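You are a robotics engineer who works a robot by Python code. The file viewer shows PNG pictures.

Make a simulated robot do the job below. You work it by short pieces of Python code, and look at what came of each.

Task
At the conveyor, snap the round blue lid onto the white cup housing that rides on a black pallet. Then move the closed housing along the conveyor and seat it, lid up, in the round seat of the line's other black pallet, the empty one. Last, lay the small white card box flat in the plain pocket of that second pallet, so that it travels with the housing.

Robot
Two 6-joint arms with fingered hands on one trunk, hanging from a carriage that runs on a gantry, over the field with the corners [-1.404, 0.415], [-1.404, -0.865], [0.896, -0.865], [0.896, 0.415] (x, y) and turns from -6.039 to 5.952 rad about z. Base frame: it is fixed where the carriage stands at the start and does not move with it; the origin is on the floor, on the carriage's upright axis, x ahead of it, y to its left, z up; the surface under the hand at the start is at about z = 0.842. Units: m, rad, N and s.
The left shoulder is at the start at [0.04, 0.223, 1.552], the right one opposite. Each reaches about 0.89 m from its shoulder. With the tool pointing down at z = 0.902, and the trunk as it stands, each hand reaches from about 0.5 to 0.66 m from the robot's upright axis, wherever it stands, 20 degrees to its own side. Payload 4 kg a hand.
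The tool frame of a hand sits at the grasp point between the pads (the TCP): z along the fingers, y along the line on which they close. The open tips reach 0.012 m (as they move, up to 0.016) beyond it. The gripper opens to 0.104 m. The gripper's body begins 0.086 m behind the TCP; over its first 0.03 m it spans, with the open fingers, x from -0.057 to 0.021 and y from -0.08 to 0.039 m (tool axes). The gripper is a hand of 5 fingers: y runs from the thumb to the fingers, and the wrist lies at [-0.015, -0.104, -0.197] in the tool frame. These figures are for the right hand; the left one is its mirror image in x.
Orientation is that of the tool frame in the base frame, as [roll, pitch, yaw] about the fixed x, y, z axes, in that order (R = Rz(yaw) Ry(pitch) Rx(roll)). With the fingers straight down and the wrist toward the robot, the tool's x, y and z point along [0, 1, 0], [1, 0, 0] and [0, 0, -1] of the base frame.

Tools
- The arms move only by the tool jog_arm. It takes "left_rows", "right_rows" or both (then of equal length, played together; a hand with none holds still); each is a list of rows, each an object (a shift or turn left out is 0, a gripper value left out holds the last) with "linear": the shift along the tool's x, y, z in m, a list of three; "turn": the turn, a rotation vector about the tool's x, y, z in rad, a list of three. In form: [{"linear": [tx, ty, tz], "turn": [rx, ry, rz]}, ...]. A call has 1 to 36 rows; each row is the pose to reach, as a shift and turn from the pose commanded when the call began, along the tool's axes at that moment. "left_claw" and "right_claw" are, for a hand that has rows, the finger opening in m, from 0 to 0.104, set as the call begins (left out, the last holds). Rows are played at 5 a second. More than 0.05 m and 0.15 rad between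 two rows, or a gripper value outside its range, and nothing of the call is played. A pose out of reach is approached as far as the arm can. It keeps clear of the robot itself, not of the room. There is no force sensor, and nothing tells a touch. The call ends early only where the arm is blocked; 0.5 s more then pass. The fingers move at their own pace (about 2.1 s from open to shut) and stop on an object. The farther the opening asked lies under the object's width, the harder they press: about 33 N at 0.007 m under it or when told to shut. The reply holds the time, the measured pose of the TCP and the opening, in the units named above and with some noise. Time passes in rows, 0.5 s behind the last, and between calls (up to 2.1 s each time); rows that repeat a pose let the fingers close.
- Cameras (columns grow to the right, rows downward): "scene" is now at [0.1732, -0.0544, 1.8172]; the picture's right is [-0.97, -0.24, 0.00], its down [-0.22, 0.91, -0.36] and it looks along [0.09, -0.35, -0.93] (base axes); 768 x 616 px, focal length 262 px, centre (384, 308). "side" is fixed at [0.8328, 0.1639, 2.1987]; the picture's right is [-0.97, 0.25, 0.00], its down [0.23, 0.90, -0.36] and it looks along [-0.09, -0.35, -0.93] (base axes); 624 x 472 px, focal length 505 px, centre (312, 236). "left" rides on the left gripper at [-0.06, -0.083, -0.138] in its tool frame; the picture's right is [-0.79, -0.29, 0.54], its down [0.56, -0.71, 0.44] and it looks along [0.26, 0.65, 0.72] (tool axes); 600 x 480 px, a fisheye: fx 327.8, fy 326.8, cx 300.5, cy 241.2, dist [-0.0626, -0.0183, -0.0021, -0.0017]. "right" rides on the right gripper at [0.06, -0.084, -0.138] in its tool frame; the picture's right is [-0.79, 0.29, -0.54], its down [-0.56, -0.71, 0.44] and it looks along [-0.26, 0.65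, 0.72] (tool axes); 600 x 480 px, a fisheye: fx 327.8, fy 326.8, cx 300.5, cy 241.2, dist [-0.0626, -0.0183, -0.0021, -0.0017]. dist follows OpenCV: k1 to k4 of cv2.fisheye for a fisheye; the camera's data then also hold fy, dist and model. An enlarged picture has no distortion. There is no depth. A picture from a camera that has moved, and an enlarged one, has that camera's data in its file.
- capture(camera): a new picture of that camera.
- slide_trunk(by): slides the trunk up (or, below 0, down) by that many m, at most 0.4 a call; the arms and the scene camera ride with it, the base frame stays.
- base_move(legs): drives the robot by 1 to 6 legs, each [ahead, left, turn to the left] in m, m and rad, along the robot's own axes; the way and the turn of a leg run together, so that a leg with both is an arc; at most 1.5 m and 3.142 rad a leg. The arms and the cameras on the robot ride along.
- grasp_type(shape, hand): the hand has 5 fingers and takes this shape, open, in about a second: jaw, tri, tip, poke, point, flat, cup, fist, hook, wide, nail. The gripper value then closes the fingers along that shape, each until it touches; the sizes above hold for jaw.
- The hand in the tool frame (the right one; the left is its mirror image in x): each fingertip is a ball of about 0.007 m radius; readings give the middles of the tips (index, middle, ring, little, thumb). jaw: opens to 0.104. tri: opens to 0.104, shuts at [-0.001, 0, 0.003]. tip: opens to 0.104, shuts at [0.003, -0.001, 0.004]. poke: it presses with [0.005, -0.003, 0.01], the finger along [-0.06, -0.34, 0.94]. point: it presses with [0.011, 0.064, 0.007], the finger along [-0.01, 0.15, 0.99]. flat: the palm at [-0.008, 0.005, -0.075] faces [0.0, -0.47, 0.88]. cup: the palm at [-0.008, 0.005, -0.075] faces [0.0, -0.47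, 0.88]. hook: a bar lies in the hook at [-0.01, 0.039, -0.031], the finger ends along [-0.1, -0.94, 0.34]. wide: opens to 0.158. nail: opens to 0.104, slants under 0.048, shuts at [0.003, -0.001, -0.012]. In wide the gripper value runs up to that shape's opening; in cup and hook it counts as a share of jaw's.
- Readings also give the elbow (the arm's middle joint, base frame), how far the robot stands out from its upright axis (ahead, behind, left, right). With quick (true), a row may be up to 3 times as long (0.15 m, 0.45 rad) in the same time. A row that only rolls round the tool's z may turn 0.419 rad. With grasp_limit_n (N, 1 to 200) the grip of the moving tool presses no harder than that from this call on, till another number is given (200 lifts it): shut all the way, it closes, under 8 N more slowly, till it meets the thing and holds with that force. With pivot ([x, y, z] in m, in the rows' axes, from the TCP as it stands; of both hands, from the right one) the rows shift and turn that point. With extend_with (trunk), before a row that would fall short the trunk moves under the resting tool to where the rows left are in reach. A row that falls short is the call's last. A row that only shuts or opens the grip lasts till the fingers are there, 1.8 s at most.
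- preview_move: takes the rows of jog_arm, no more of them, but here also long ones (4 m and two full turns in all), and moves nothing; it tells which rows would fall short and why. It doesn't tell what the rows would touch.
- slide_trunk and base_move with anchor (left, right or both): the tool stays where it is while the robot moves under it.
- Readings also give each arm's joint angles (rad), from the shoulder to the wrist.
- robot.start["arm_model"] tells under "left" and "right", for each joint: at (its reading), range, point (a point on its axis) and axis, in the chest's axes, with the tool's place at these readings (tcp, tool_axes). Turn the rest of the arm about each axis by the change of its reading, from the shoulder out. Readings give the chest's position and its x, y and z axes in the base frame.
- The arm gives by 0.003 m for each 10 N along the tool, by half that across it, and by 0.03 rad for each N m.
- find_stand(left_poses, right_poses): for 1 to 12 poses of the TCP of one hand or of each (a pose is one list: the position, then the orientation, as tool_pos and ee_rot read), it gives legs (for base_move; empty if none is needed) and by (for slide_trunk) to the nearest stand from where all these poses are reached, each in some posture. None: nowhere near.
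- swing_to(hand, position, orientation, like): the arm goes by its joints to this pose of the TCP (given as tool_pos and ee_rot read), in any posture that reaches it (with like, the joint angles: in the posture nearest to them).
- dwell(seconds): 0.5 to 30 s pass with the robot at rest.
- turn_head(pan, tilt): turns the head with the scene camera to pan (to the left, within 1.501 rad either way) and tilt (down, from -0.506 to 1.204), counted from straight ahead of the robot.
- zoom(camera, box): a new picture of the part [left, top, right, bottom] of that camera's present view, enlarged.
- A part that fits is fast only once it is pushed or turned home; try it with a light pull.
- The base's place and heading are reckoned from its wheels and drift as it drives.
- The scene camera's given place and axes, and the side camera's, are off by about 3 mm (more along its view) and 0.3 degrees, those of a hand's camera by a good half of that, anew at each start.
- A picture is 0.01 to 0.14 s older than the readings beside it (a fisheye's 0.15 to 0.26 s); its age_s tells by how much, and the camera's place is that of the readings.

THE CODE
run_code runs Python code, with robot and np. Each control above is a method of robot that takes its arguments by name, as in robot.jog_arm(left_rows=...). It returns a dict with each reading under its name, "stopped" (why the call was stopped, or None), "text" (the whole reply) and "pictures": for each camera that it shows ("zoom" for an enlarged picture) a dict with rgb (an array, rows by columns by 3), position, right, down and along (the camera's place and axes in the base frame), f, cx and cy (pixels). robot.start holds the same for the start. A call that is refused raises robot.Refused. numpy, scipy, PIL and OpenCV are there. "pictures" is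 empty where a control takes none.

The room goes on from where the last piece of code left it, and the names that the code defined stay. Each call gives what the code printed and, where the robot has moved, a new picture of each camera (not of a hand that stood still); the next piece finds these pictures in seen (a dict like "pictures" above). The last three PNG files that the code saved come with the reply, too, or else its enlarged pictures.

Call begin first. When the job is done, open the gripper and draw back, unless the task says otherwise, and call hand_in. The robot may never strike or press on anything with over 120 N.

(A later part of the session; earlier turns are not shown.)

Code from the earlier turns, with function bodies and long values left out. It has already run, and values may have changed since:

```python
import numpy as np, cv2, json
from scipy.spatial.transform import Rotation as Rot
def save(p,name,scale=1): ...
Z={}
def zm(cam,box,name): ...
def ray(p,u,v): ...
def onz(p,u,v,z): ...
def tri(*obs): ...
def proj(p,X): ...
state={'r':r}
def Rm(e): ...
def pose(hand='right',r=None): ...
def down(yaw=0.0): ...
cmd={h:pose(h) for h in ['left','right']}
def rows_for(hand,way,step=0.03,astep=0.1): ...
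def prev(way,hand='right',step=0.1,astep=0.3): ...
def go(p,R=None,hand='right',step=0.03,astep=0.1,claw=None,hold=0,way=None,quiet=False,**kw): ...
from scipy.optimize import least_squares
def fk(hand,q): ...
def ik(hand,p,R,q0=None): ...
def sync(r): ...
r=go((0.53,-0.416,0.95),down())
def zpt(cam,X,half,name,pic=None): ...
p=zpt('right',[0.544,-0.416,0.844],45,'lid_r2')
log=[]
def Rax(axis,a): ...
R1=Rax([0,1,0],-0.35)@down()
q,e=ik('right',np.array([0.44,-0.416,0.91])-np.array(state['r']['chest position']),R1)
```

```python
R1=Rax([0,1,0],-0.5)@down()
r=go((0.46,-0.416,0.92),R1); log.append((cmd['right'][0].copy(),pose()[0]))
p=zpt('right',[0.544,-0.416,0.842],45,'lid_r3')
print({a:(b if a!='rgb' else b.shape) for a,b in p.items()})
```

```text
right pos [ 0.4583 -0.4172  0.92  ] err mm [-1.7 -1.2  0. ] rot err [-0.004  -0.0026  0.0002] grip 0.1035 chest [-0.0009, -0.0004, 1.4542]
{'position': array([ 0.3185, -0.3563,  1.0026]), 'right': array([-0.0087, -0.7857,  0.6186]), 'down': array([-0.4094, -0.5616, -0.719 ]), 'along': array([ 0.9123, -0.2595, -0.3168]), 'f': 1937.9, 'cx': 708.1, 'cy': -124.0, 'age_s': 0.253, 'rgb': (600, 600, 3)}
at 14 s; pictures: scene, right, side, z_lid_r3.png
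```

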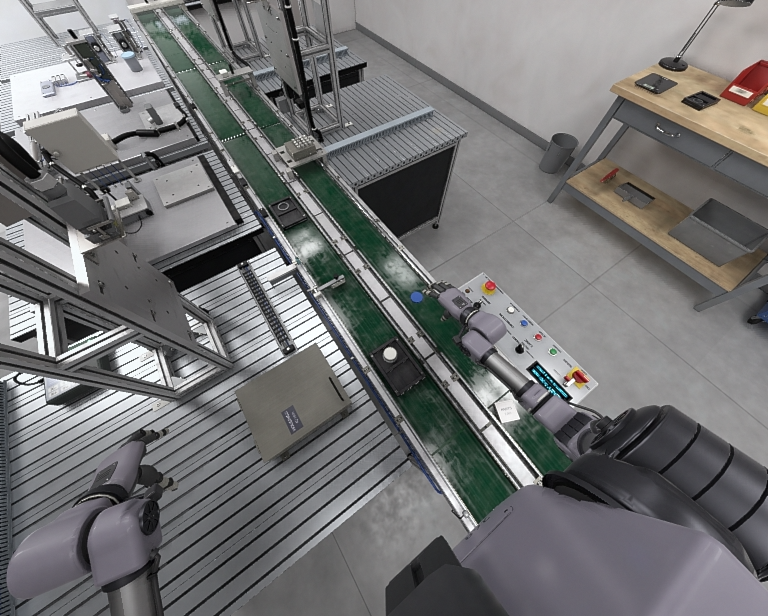

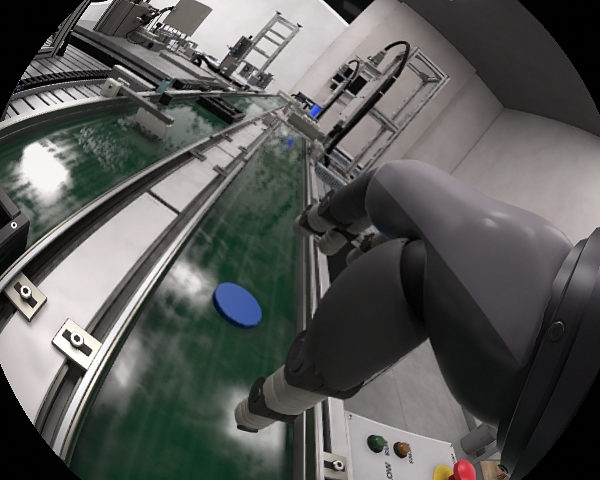

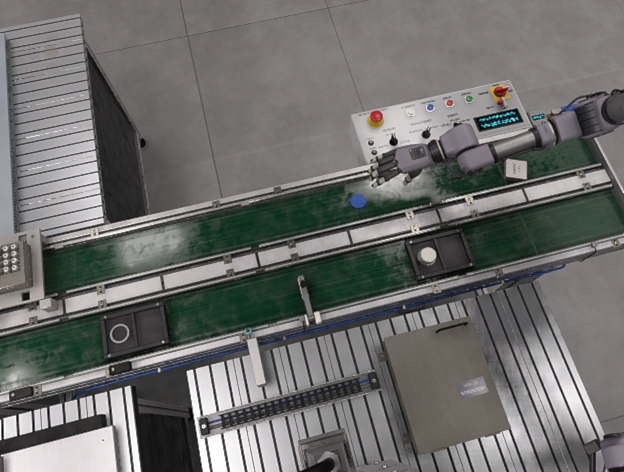

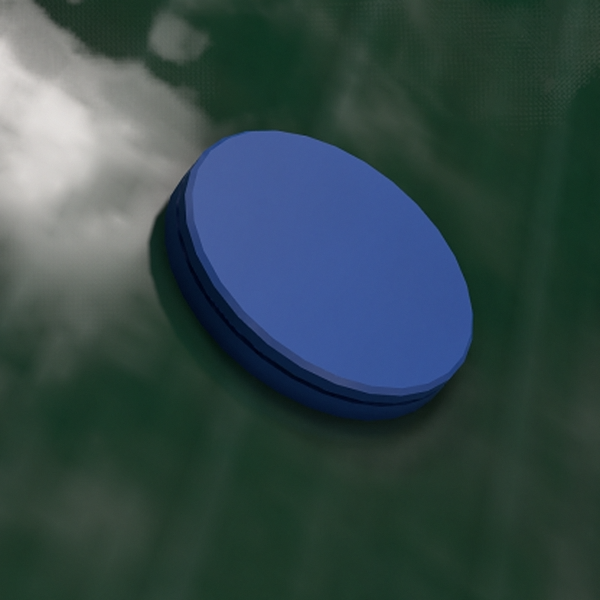

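```python
def gam(p,g=0.5):
    a=np.asarray(p['rgb'] if isinstance(p,dict) else p)/255.; return (a**g*255).astype(np.uint8)
save(gam(Z['lid_r3'])[100:460,130:500],'g1.png',2.5)
def circ(c,r,n=180,N=None):
    t=np.linspace(0,2*np.pi,n,endpoint=False)
    e1,e2=np.array([1.,0,0]),np.array([0,1.,0])
    if N is not None:
        N=np.array(N)/np.linalg.norm(N); e1=e1-N*(e1@N); e1/=np.linalg.norm(e1); e2=np.cross(N,e1)
    return np.array(c)+r*(np.outer(np.cos(t),e1)+np.outer(np.sin(t),e2))
def bluemask(p):
    a=p['rgb'].astype(float); m=((a[...,2]-a[...,1])>4)&((a[...,2]-a[...,0])>12)
    m=cv2.morphologyEx(m.astype(np.uint8),cv2.MORPH_CLOSE,np.ones((7,7),np.uint8))
    cs,_=cv2.findContours(m,cv2.RETR_EXTERNAL,cv2.CHAIN_APPROX_NONE); c=max(cs,key=cv2.contourArea)
    return c[:,0,:].astype(float)+0.5
def hull_res(p,pts3,C):
    uv=proj(p,pts3).astype(np.float32); h=cv2.convexHull(uv)
    return np.array([cv2.pointPolygonTest(h,(float(a),float(b)),True) for a,b in C])
Cs={n:bluemask(Z[n])[::6] for n in ['lid_s','lid_r','lid_r2','lid_r3']}
def lidpts(x,y,zt,R,h,R2):
    return np.r_[circ([x,y,zt],R-0.0007),circ([x,y,zt-0.0007],R),circ([x,y,zt-0.003],R),circ([x,y,zt-h],R2)]
for n in Cs:
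    f=lambda v: hull_res(Z[n],lidpts(v[0]/1e3,v[1]/1e3,0.845,v[2]/1e3,v[3]/1e3,v[4]/1e3),Cs[n])
    s=least_squares(f,[544,-416,23,7,22],diff_step=None,x_scale=1,loss='soft_l1',jac=lambda v:np.array([(f(v+np.eye(5)[i]*0.05)-f(v-np.eye(5)[i]*0.05))/0.1 for i in range(5)]).T)
    print(n,s.x,np.std(s.fun))
```

```text
lid_s [ 543.8535 -415.5794   23.3876    6.0701   23.2346] 0.44152639750668654
lid_r [ 544.4204 -416.3394   23.4609    6.1302   23.3186] 0.31820597353640184
lid_r2 [ 543.1075 -414.6432   23.4306    6.0434   23.4041] 0.41338096865681334
lid_r3 [ 547.9931 -416.4824   23.6496    7.4549   23.543 ] 0.7016921779786047
at 14 s; pictures: g1.png
```

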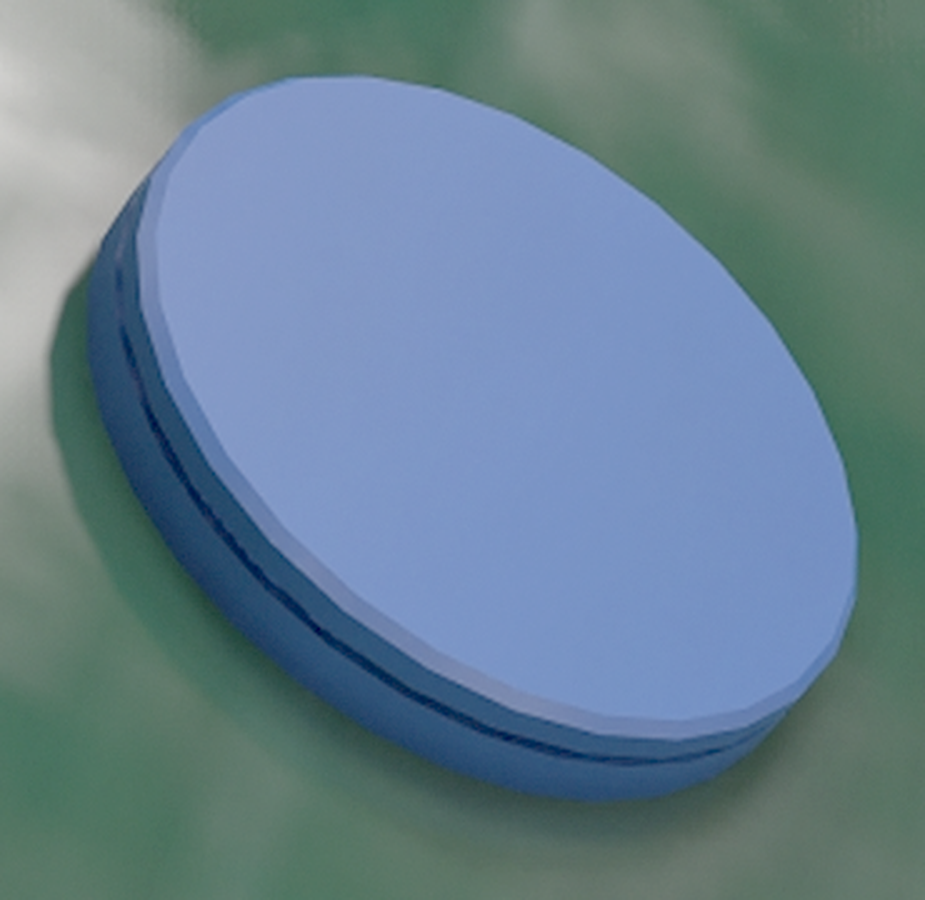

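```python
r=go((0.542,-0.415,0.93),down()); log.append((cmd['right'][0].copy(),pose()[0]))
def claw(w,hand='right',n=1,**kw):
    r=robot.jog_arm(**{hand+'_rows':[{}]*n,hand+'_claw':w},**kw); state['r']=r
    if r['stopped']: print('STOPPED',r['stopped'])
    return r
FT={}
for sh in ['nail','tip','tri']:
    r=robot.grasp_type(shape=sh,hand='right'); state['r']=r
    for w in [0.06,0.046,0.04]:
        r=claw(w,n=3); FT[sh,w]=np.array(r['right_fingertips'])
        print(sh,w,r['right_grip_width'],(np.array(r['right_fingertips'])*1000).round(1).tolist(),r['right_tool_pos'])
        if w==0.046:
            zm('right',[190,210,380,400],'f_'+sh)
```

```text
right pos [ 0.5397 -0.4157  0.9312] err mm [-2.3 -0.7  1.2] rot err [ 0.001   0.0046 -0.0008] grip 0.1035 chest [-0.0013, -0.0005, 1.4542]
nail 0.06 0.0603 [[8.5, 23.4, -5.1], [-10.1, -3.9, -48.8], [-26.3, -6.7, -58.1], [-41.7, -9.8, -65.4], [1.4, -25.1, -5.9]] [0.5409, -0.4152, 0.9303]
nail 0.046 0.0438 [[9.5, 28.8, -11.9], [-10.0, -3.9, -47.5], [-26.1, -6.1, -54.9], [-42.8, -10.2, -61.4], [1.0, -30.8, -13.2]] [0.5409, -0.4152, 0.9303]
nail 0.04 0.0392 [[8.0, 25.5, -11.7], [-10.0, -3.9, -47.5], [-26.1, -6.1, -54.9], [-42.1, -9.7, -61.5], [0.6, -27.3, -12.7]] [0.5409, -0.4152, 0.9303]
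tip 0.06 0.0611 [[8.5, 36.2, 3.7], [-10.0, -3.9, -47.5], [-26.1, -6.1, -54.9], [-42.1, -9.7, -61.5], [0.1, -38.1, 3.6]] [0.5409, -0.4152, 0.9303]
tip 0.046 0.0461 [[8.0, 29.6, 4.5], [-10.0, -3.9, -47.5], [-26.1, -6.1, -54.9], [-42.1, -9.7, -61.5], [-1.0, -31.2, 2.6]] [0.5409, -0.4152, 0.9303]
tip 0.04 0.0407 [[8.3, 26.4, 4.7], [-10.1, -4.0, -48.7], [-26.1, -6.3, -55.7], [-42.1, -9.7, -61.5], [0.1, -27.3, 3.2]] [0.5409, -0.4152, 0.9303]
tri 0.06 0.0591 [[9.8, 37.7, 4.0], [-10.7, 37.6, 3.9], [-26.1, -6.3, -55.7], [-42.1, -9.7, -61.5], [-0.4, -37.6, 3.2]] [0.5409, -0.4152, 0.9303]
tri 0.046 0.0465 [[7.9, 29.6, 4.4], [-9.8, 30.6, 4.5], [-26.1, -6.3, -55.7], [-42.1, -9.7, -61.5], [0.3, -30.8, 3.1]] [0.5409, -0.4152, 0.9303]
tri 0.04 0.0394 [[7.4, 27.6, 4.4], [-9.3, 27.0, 3.7], [-26.1, -7.5, -54.2], [-42.1, -9.7, -61.5], [-0.1, -28.5, 3.4]] [0.5409, -0.4152, 0.9303]
at 31 s; pictures: scene, right, side, z_f_nail.png, z_f_tip.png, z_f_tri.png
```

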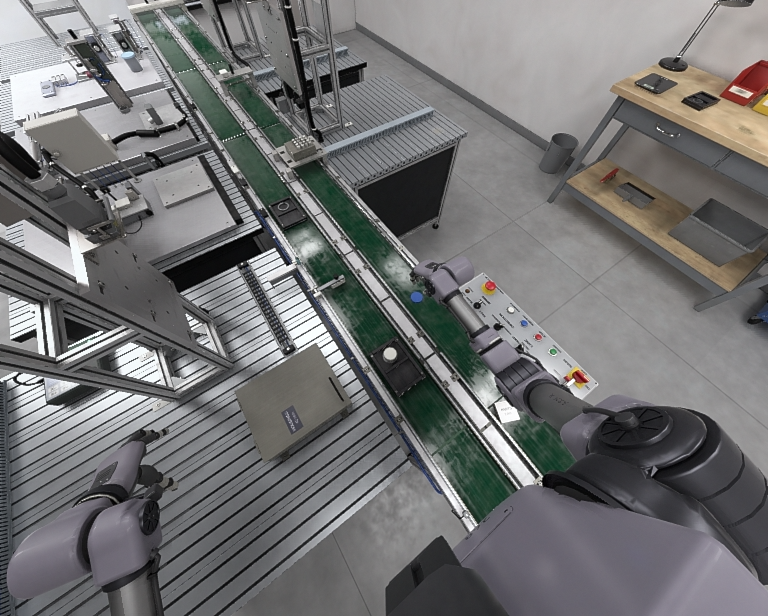

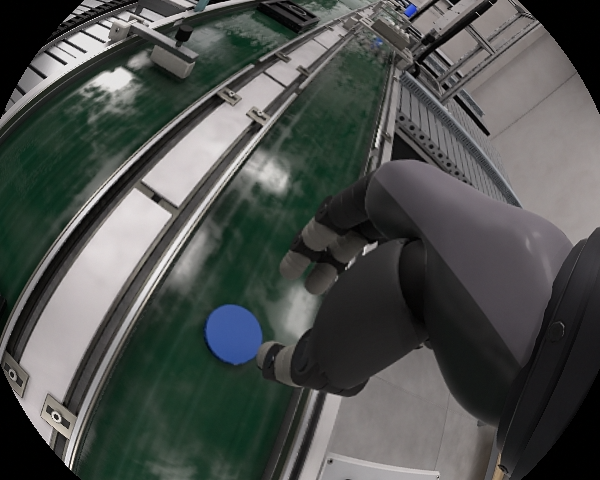

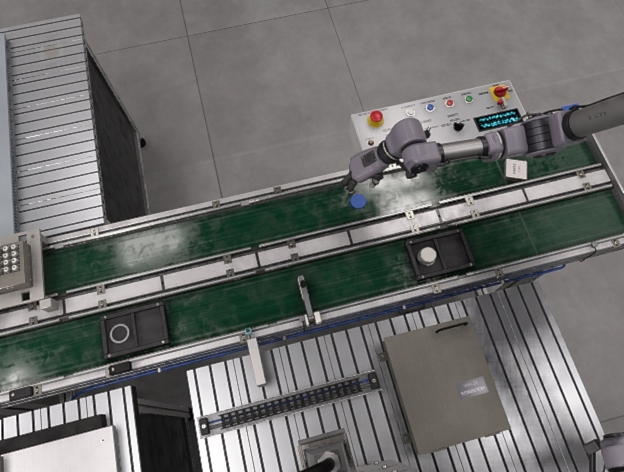

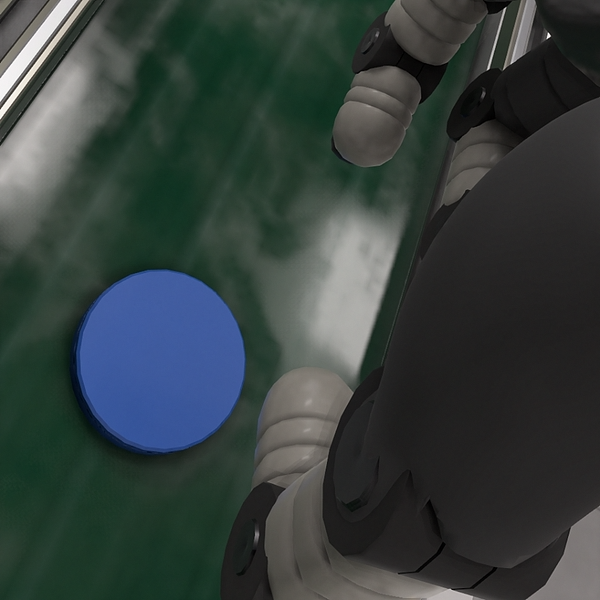

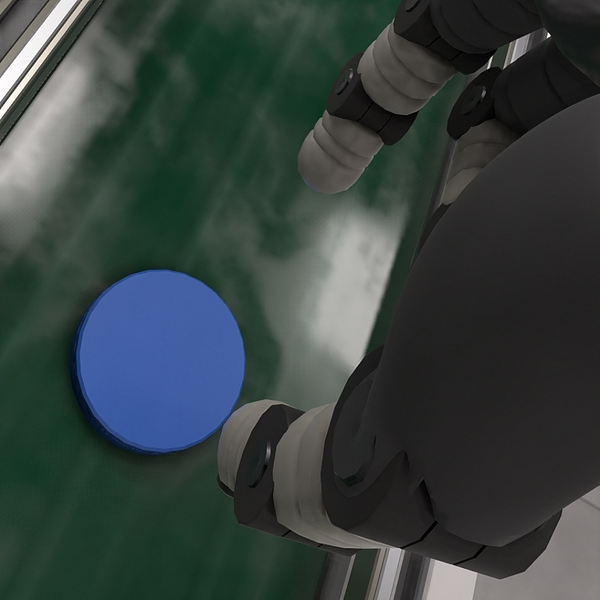

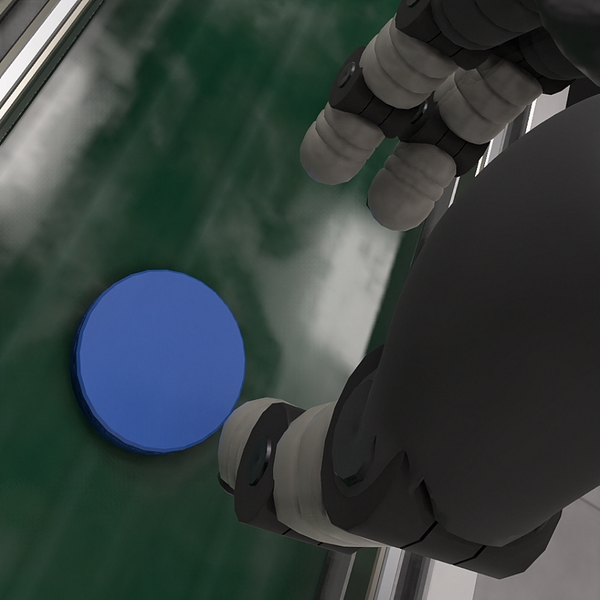

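```python
def fitlid(p,c0,R=0.023,h=0.007,free='xyz',N=None,C=None,fs=1.0):
    C=bluemask(p)[::4] if C is None else C
    def model(v):
        c=v[:3]/1e3; n=np.array([v[3]/100,v[4]/100,1.]) if len(v)>3 else (np.array([0,0,1.]) if N is None else np.array(N)); n=n/np.linalg.norm(n)
        return np.r_[circ(c,R-0.0007,N=n),circ(c-n*0.0007,R,N=n),circ(c-n*h,R,N=n)]
    v0=np.r_[np.array(c0)*1e3] if 't' not in free else np.r_[np.array(c0)*1e3,0,0]
    act=[i for i,k in enumerate('xyz') if k in free]+([3,4] if 't' in free else [])
    def f(w):
        v=v0.copy(); v[act]=w; return hull_res(p,model(v),C)
    jac=lambda w:np.array([(f(w+np.eye(len(w))[i]*0.05)-f(w-np.eye(len(w))[i]*0.05))/0.1 for i in range(len(w))]).T
    s=least_squares(f,v0[act],jac=jac,loss='soft_l1'); s=least_squares(f,s.x,jac=jac,loss='cauchy',f_scale=fs)
    v=v0.copy(); v[act]=s.x
    return v,float(np.median(np.abs(s.fun))),float(np.mean(np.abs(s.fun)<2))
def camrel(p,hand='right'):
    P,R=cmd[hand]; return R.T@(np.array(p['position'])-P)*1000, R.T@np.array(p['along'])
LID=np.array([0.542,-0.415,0.849])
r=claw(0.062,n=2)
for z in [0.93,0.90,0.88]:
    r=go((0.542,-0.415,z),down(),hold=2); log.append((cmd['right'][0].copy(),pose()[0]))
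    p=zpt('right',LID,62,'l')
    print(z,camrel(p),'xyz',fitlid(p,LID),'xy',fitlid(p,LID,free='xy'))
```

```text
right pos [ 0.5409 -0.4152  0.9303] err mm [-1.1 -0.2  0.3] rot err [-0.      0.0006  0.0002] grip 0.0602 chest [-0.001, -0.0004, 1.4542]
0.93 (array([  60.3,  -86.3, -141.5]), array([-0.256 ,  0.6462,  0.719 ])) xyz (array([ 542.2745, -414.1165,  849.9812]), 0.43763641698802386, 1.0) xy (array([ 542.6264, -414.3886,  849.    ]), 0.5588933085557848, 0.9728260869565217)
right pos [ 0.5413 -0.4154  0.902 ] err mm [-0.7 -0.4  2. ] rot err [-0.      0.0006  0.0022] grip 0.0602 chest [-0.001, -0.0005, 1.4542]
0.9 (array([  60.4,  -84.9, -141.2]), array([-0.2566,  0.6451,  0.7197])) xyz (array([ 542.9034, -414.9292,  849.6734]), 0.4154121158036589, 1.0) xy (array([ 543.1782, -415.1457,  849.    ]), 0.47727164579710557, 0.9665071770334929)
right pos [ 0.5405 -0.4156  0.8806] err mm [-1.5 -0.6  0.6] rot err [-0.      0.0006  0.0002] grip 0.0602 chest [-0.001, -0.0004, 1.4542]
0.88 (array([  60.4,  -84.2, -140.6]), array([-0.2572,  0.6455,  0.7192])) xyz (array([ 543.2979, -414.392 ,  848.2914]), 0.5120650008118528, 0.986784140969163) xy (array([ 542.9907, -414.1508,  849.    ]), 0.8129090246279552, 0.9955947136563876)
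at 34 s; pictures: scene, right, side, z_l.png
```

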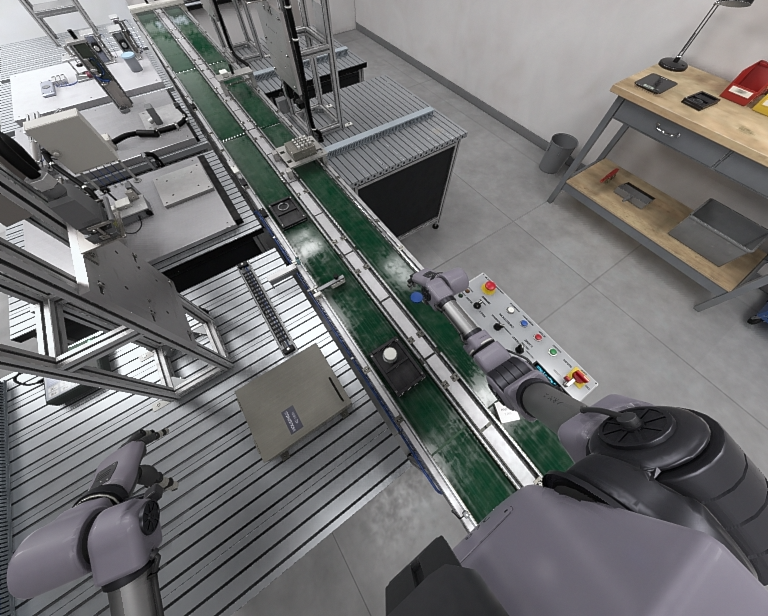

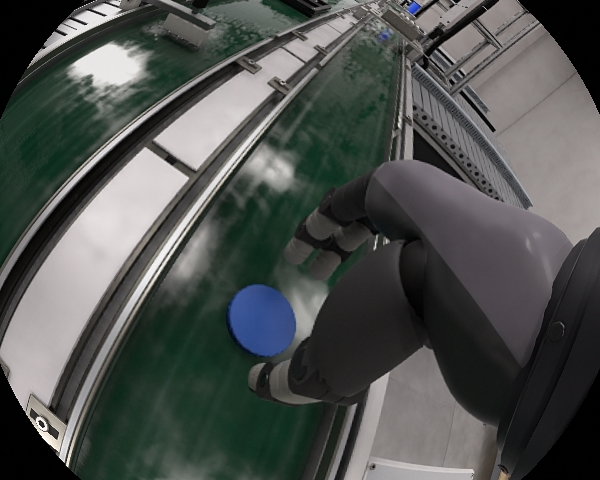

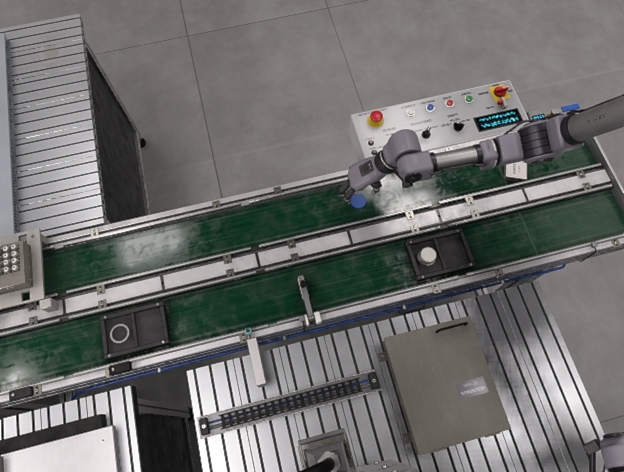

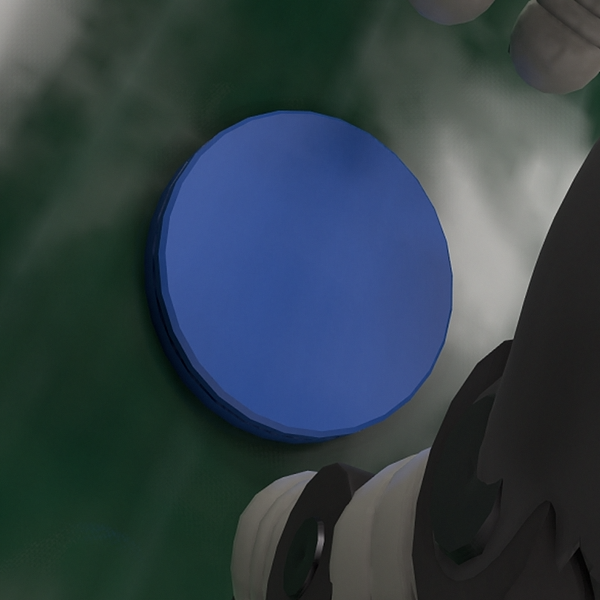

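```python
MNT={'right':dict(p=np.array([0.0603,-0.0850,-0.1405])),'left':dict(p=np.array([-0.0603,-0.0845,-0.1395]))}
# camera axes in the tool frame, averaged from the pictures taken with the tool straight down
def avg_axes(pics):
    M=np.mean([down().T@np.c_[p['right'],p['down'],p['along']] for p in pics],0); U,_,Vt=np.linalg.svd(M); return U@Vt
MNT['right']['R']=avg_axes([robot.start['pictures']['right'],Z['lid_r2'],Z['l'],Z['f_tri']])
MNT['left']['R']=avg_axes([robot.start['pictures']['left']])
def fixcam(p,hand='right',P=None):
    P,R=P or cmd[hand]; q=dict(p); q['position']=P+R@MNT[hand]['p']; A=R@MNT[hand]['R']
    q['right'],q['down'],q['along']=A[:,0],A[:,1],A[:,2]; return q
for z in [0.865,0.858,0.856,0.854,0.853,0.852]:
    r=go((0.5438,-0.4136,z),down(),hold=1,step=0.008,quiet=True); log.append((cmd['right'][0].copy(),pose()[0]))
    p=fixcam(zpt('right',LID,62,'l'))
    print(z,pose()[0],'xyz',fitlid(p,LID),'tips',(np.array(r['right_fingertips'])[[0,1,4]]*1000).round(1).tolist())
```

```text
0.865 [ 0.5434 -0.4142  0.8656] xyz (array([ 542.8813, -414.2847,  848.7791]), 0.6594713066989026, 0.9142857142857143) tips [[8.8, 39.0, 4.1], [-9.8, 37.2, 4.1], [0.0, -39.3, 3.6]]
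0.858 [ 0.5426 -0.4137  0.8577] xyz (array([ 542.8492, -414.3814,  845.4467]), 0.7184100528291981, 0.7911646586345381) tips [[8.8, 39.0, 4.1], [-9.8, 37.2, 4.1], [0.0, -39.3, 3.6]]
0.856 [ 0.5427 -0.4151  0.8563] xyz (array([ 542.9601, -414.1741,  847.2979]), 0.7972745006719093, 0.7609561752988048) tips [[8.8, 39.0, 4.1], [-9.8, 37.2, 4.1], [0.0, -39.3, 3.6]]
0.854 [ 0.5434 -0.414   0.8545] xyz (array([ 542.8621, -414.1978,  846.9486]), 0.906865907485055, 0.7362204724409449) tips [[8.8, 39.0, 4.1], [-9.8, 37.2, 4.1], [0.0, -39.3, 3.6]]
0.853 [ 0.5438 -0.4141  0.8541] xyz (array([ 542.6855, -414.1436,  848.0942]), 0.8955710603553564, 0.7341269841269841) tips [[8.8, 39.0, 4.1], [-10.1, 38.6, 3.5], [0.0, -39.3, 3.6]]
0.852 [ 0.5441 -0.4149  0.854 ] xyz (array([ 542.4291, -414.0261,  847.7595]), 0.8941492232491663, 0.7312252964426877) tips [[8.8, 39.0, 4.1], [-9.4, 36.4, 4.0], [0.0, -39.3, 3.6]]
at 38 s; pictures: scene, right, side, z_l.png
```

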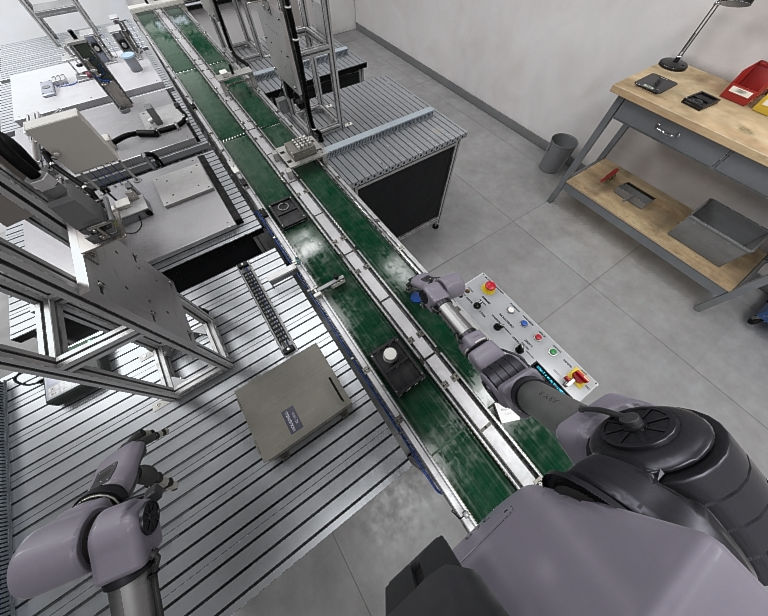

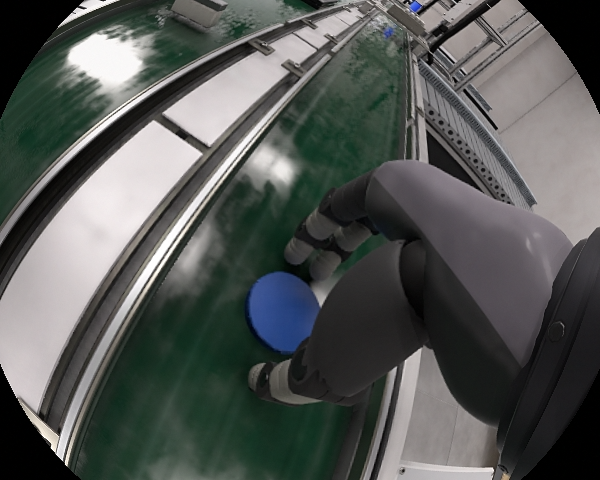

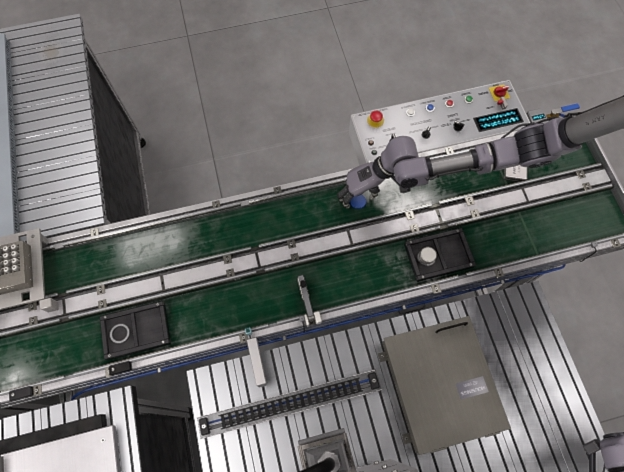

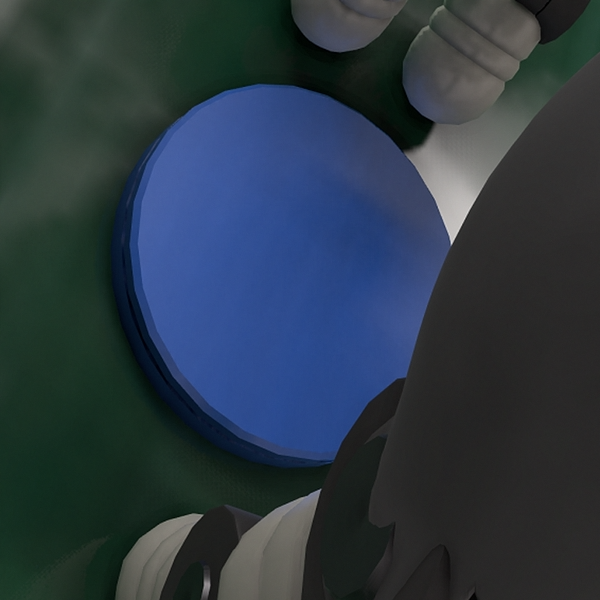

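```python
def tips(r=None,hand='right'): return (np.array((r or state['r'])[hand+'_fingertips'])[[0,1,4]]*1000).round(1).tolist()
r=go((0.5438,-0.4136,0.8515),down(),hold=1); print(tips())
r=claw(0.0,n=6,grasp_limit_n=8); print(r['right_grip_width'],tips(),r['right_tool_pos'])
p=fixcam(zpt('right',LID,62,'l')); print(fitlid(p,LID,free='xy'))
zm('side',[335,178,385,216],'ls')
```

```text
right pos [ 0.544  -0.4149  0.8538] err mm [ 0.2 -1.3  2.3] rot err [-0.003  -0.0016  0.0012] grip 0.0615 chest [-0.0009, -0.0006, 1.4542]
[[8.8, 39.0, 4.1], [-10.1, 37.7, 3.6], [0.0, -39.3, 3.6]]
0.0396 [[8.3, 22.7, 4.2], [-9.8, 24.0, 2.5], [0.5, -31.2, 3.5]] [0.5438, -0.4147, 0.854]
(array([ 538.9736, -411.4695,  849.    ]), 18.201310229102553, 0.07560137457044673)
at 40 s; pictures: scene, right, side, z_l.png, z_ls.png
```

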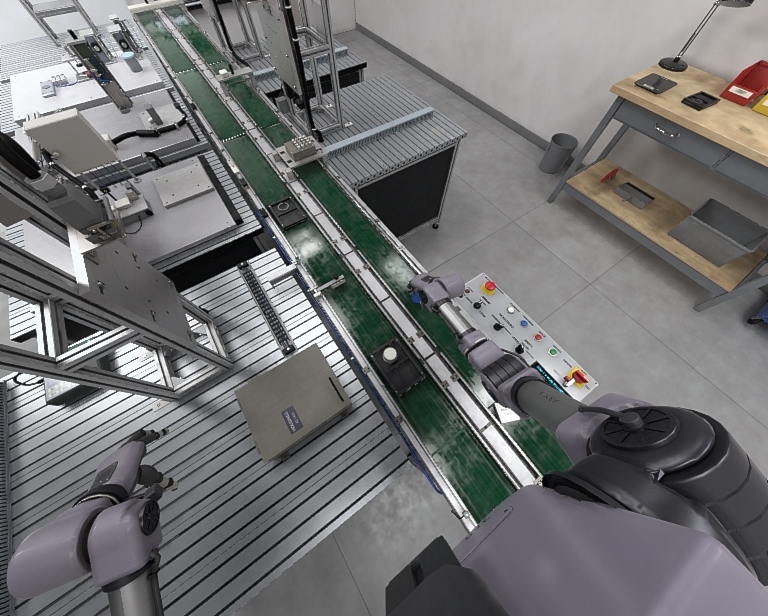

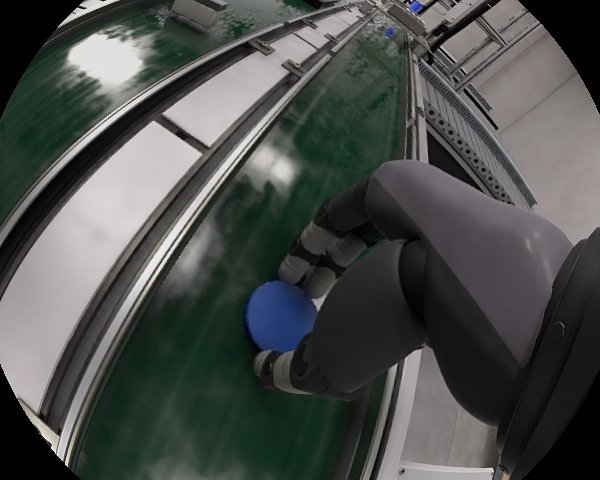

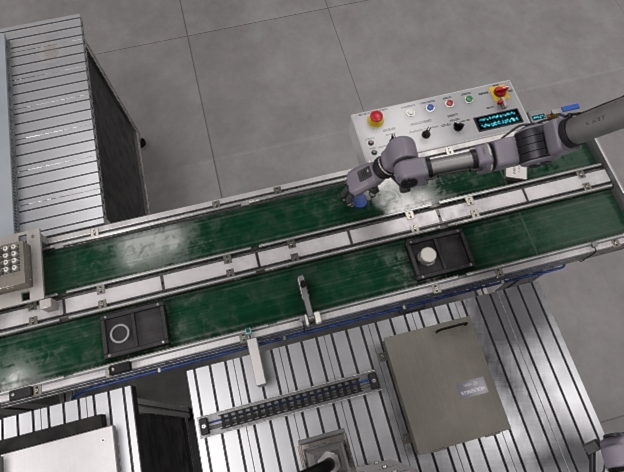

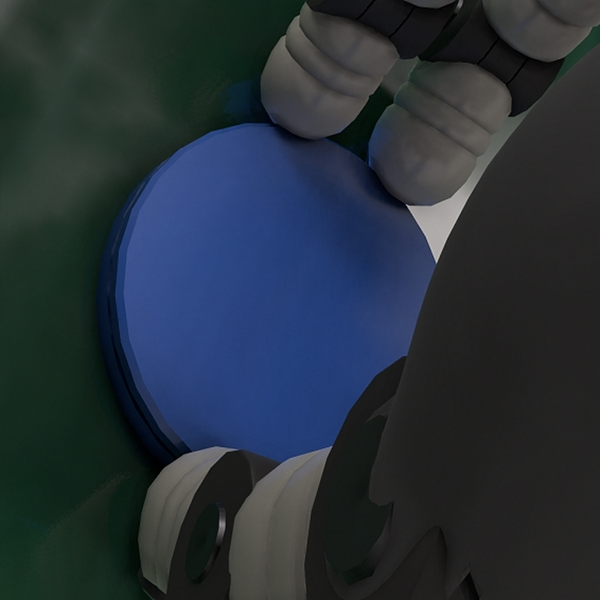

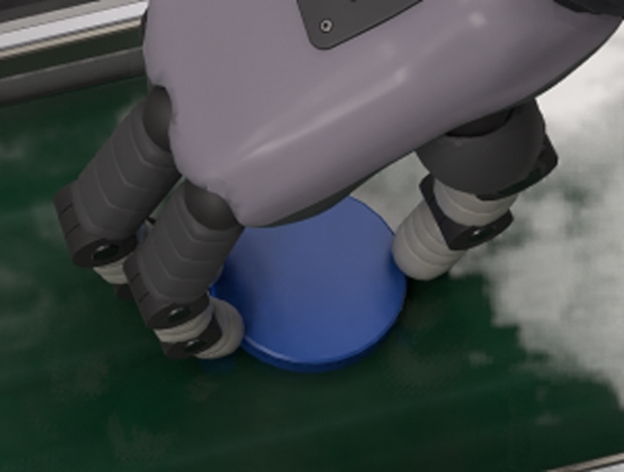

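```python
r=go((0.5438,-0.4136,0.858),down(),step=0.002); print(tips())
r=go((0.5438,-0.4136,0.877),down(),step=0.006,hold=1); print(tips())
p=fixcam(zpt('right',LID+[0,0,0.024],62,'l'))
zm('side',[335,174,385,212],'ls')
```

```text
right pos [ 0.5432 -0.4139  0.8577] err mm [-0.6 -0.3 -0.3] rot err [ 0.      0.0036 -0.0008] grip 0.0308 chest [-0.001, -0.0004, 1.4542]
[[7.1, 18.6, 3.2], [-10.5, 22.0, 4.7], [0.4, -24.2, 2.8]]
right pos [ 0.5422 -0.4147  0.877 ] err mm [-1.6 -1.1  0. ] rot err [ 0.      0.0036 -0.0008] grip 0.0324 chest [-0.001, -0.0004, 1.4542]
[[6.8, 18.5, 2.9], [-9.8, 20.7, 2.8], [-0.8, -25.0, 1.8]]
at 43 s; pictures: scene, right, side, z_l.png, z_ls.png
```

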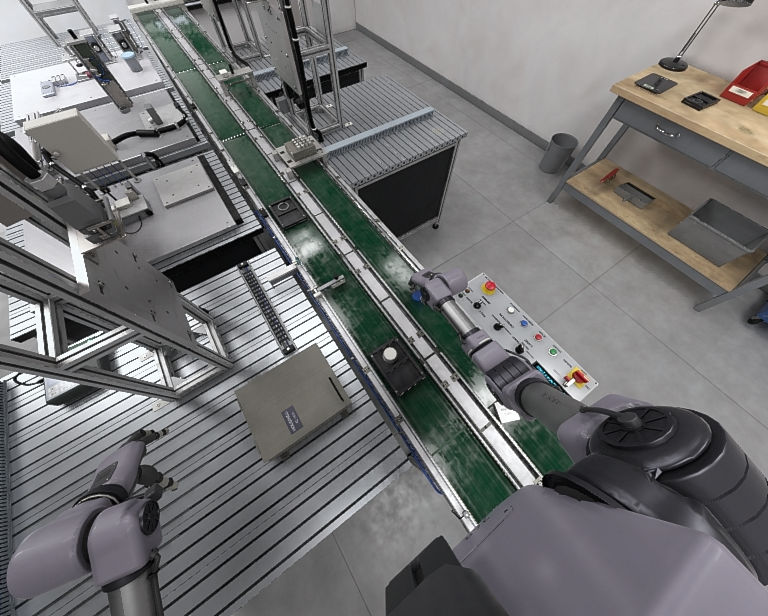

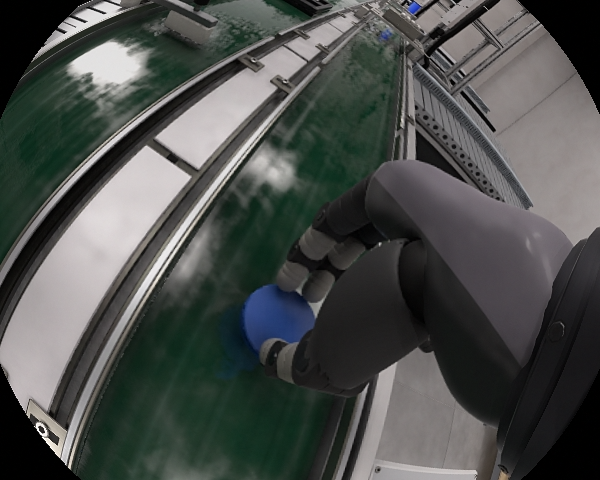

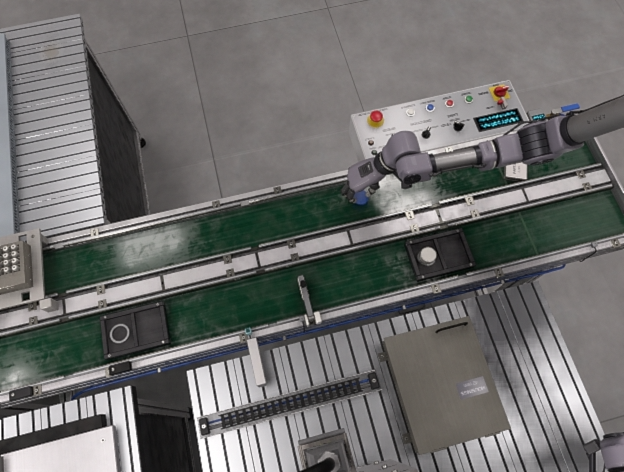

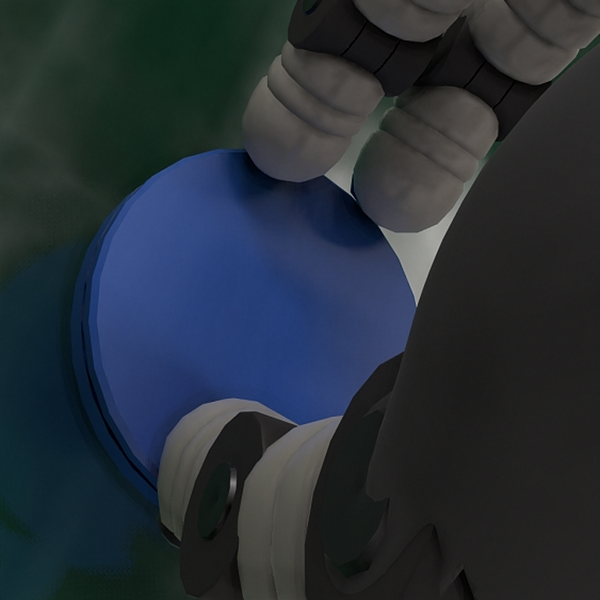

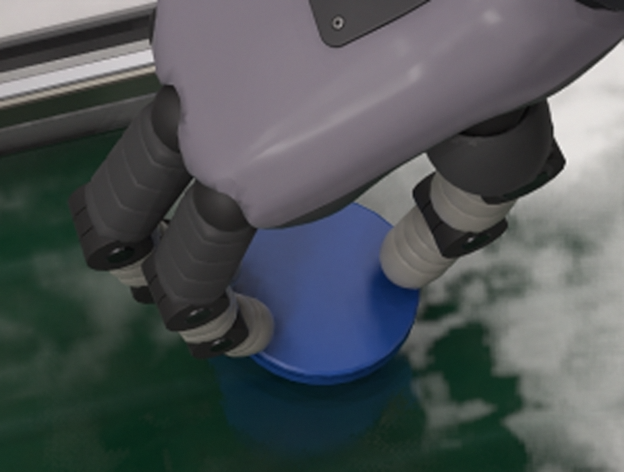

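```python
save(gam(Z['l'],0.55),'g1.png',1.5)
zm('scene',[400,280,436,312],'lc')
save(gam(Z['ls'],0.55),'g2.png',1.5)
```

```text
at 43 s; pictures: g1.png, z_lc.png, g2.png
```

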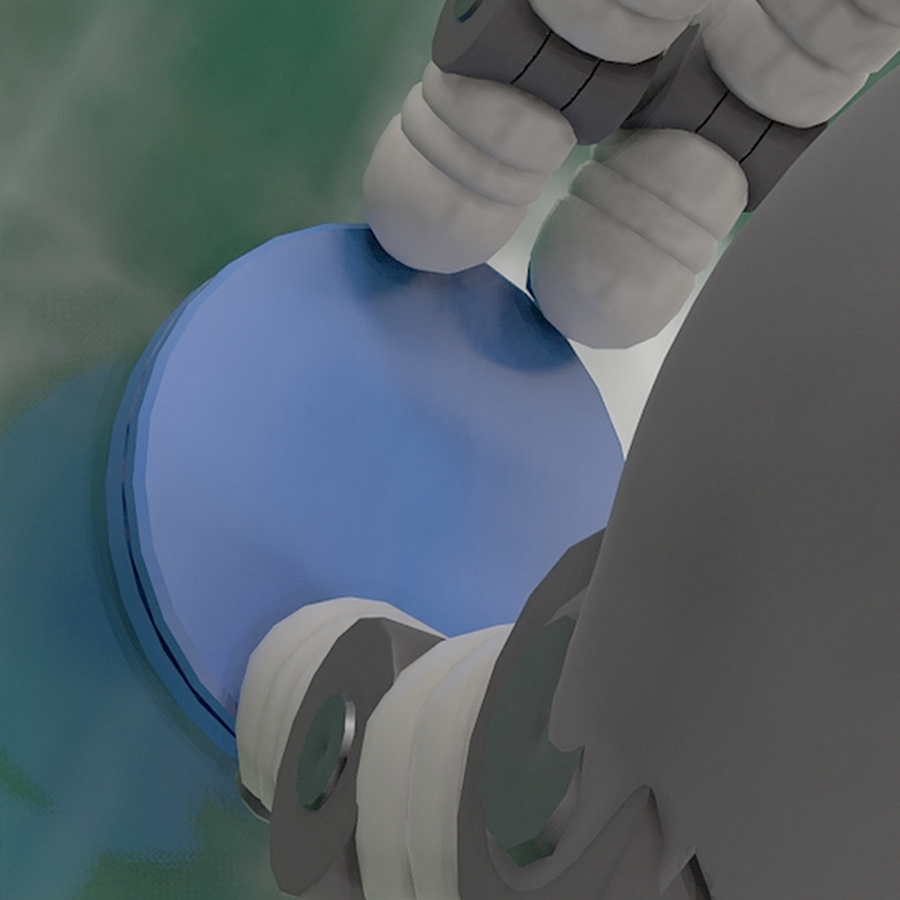

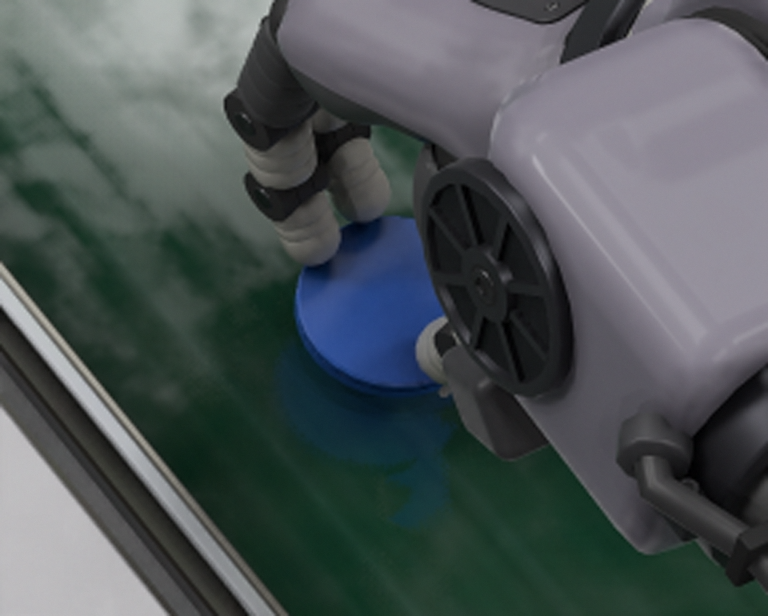

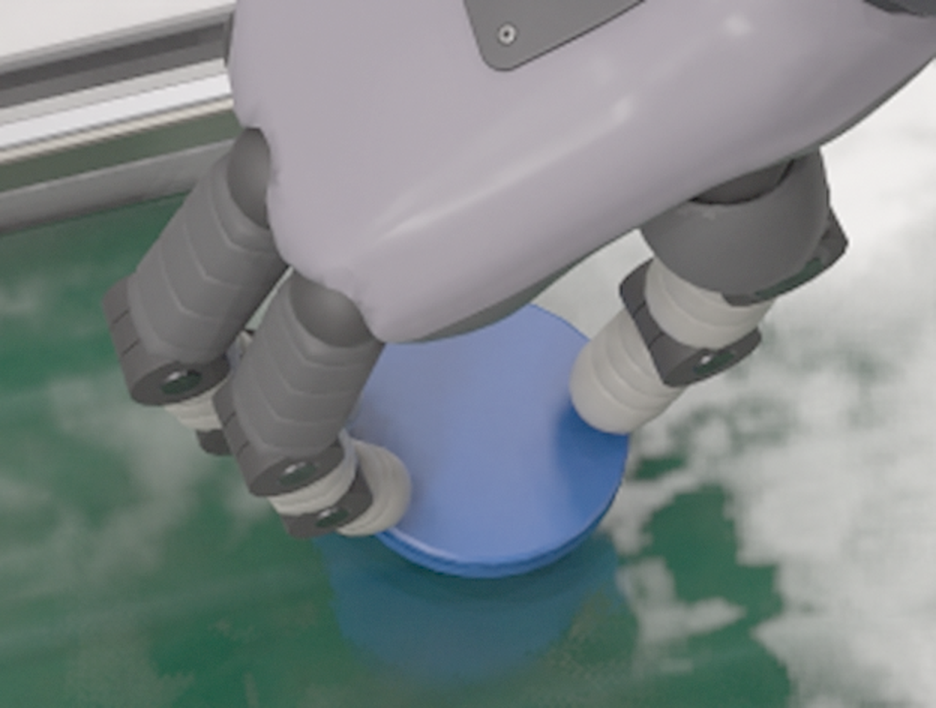

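```python
from scipy.ndimage import map_coordinates, gaussian_filter
def nvec(a,b): n=np.array([a,b,1.]); return n/np.linalg.norm(n)
def fitpts(obs,c0,R,tilt=True,fixz=False,freeR=False):
    # obs: list of (picture, Nx2 pixel points, dz below the top, radius offset); residual in mm in the circle's plane
    def unpack(v):
        v=list(v); c=np.array([v.pop(0),v.pop(0),c0[2]*1e3 if fixz else v.pop(0)])/1e3
        n=nvec(v.pop(0)/100,v.pop(0)/100) if tilt else np.array([0,0,1.])
        return c,n,(v.pop(0)/1e3 if freeR else R)
    rays=[(np.array(p['position']),np.array([ray(p,u,v)[1] for u,v in pts]),dz,dr) for p,pts,dz,dr in obs]
    def f(v):
        c,n,Rr=unpack(v); out=[]
        for o,D,dz,dr in rays:
            cc=c-n*dz; X=o+D*(((cc-o)@n)/(D@n))[:,None]; out.append((np.linalg.norm(X-cc,axis=1)-Rr-dr)*1e3)
        return np.concatenate(out)
    v0=list(np.array(c0[:2])*1e3)+([] if fixz else [c0[2]*1e3])+([0,0] if tilt else [])+([R*1e3] if freeR else [])
    s=least_squares(f,v0,loss='soft_l1',f_scale=0.1); c,n,Rr=unpack(s.x)
    return c,n,Rr,float(np.sqrt(np.mean(s.fun**2)))
l0=fixcam(Z['l']); 
ptsr=np.array([(148,490),(152,420),(172,360),(205,301),(300,233),(330,227),(500,274),(575,351),(598,390),(622,455),(160,570),(190,650),(225,705)])/1.5
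ptss=np.array([(535,304),(560,314),(585,334),(624,450),(617,485),(596,516),(560,545),(520,559),(480,562),(440,554),(405,536)])/1.5
print('right only',fitpts([(l0,ptsr,0,0)],LID+[0,0,0.02],0.0223))
print('right level',fitpts([(l0,ptsr,0,0)],LID+[0,0,0.02],0.0223,tilt=False))
print('side',fitpts([(Z['ls'],ptss,0,0)],LID+[0,0,0.02],0.0223,tilt=False))
r=robot.dwell(seconds=3); state['r']=r; print(r['right_grip_width'],tips())
old=Z['l']; p=fixcam(zpt('right',LID+[0,0,0.024],62,'l'))
print(old['cx'],old['cy'],p['cx'],p['cy'],old['f'],p['f'])
```

```text
right only (array([ 0.5323, -0.4134,  0.8752]), array([ 0.0118, -0.0483,  0.9988]), 0.0223, 0.06307864027120635)
right level (array([ 0.5348, -0.4147,  0.8711]), array([0., 0., 1.]), 0.0223, 0.20103581910047344)
side (array([ 0.5492, -0.3949,  0.9162]), array([0., 0., 1.]), 0.0223, 0.28219951479718247)
0.0324 [[6.8, 18.5, 2.9], [-9.8, 20.7, 2.8], [-0.8, -25.0, 1.8]]
346.8 -43.1 346.8 -43.1 1431.8 1431.8
at 46 s; pictures: scene, side, z_l.png
```

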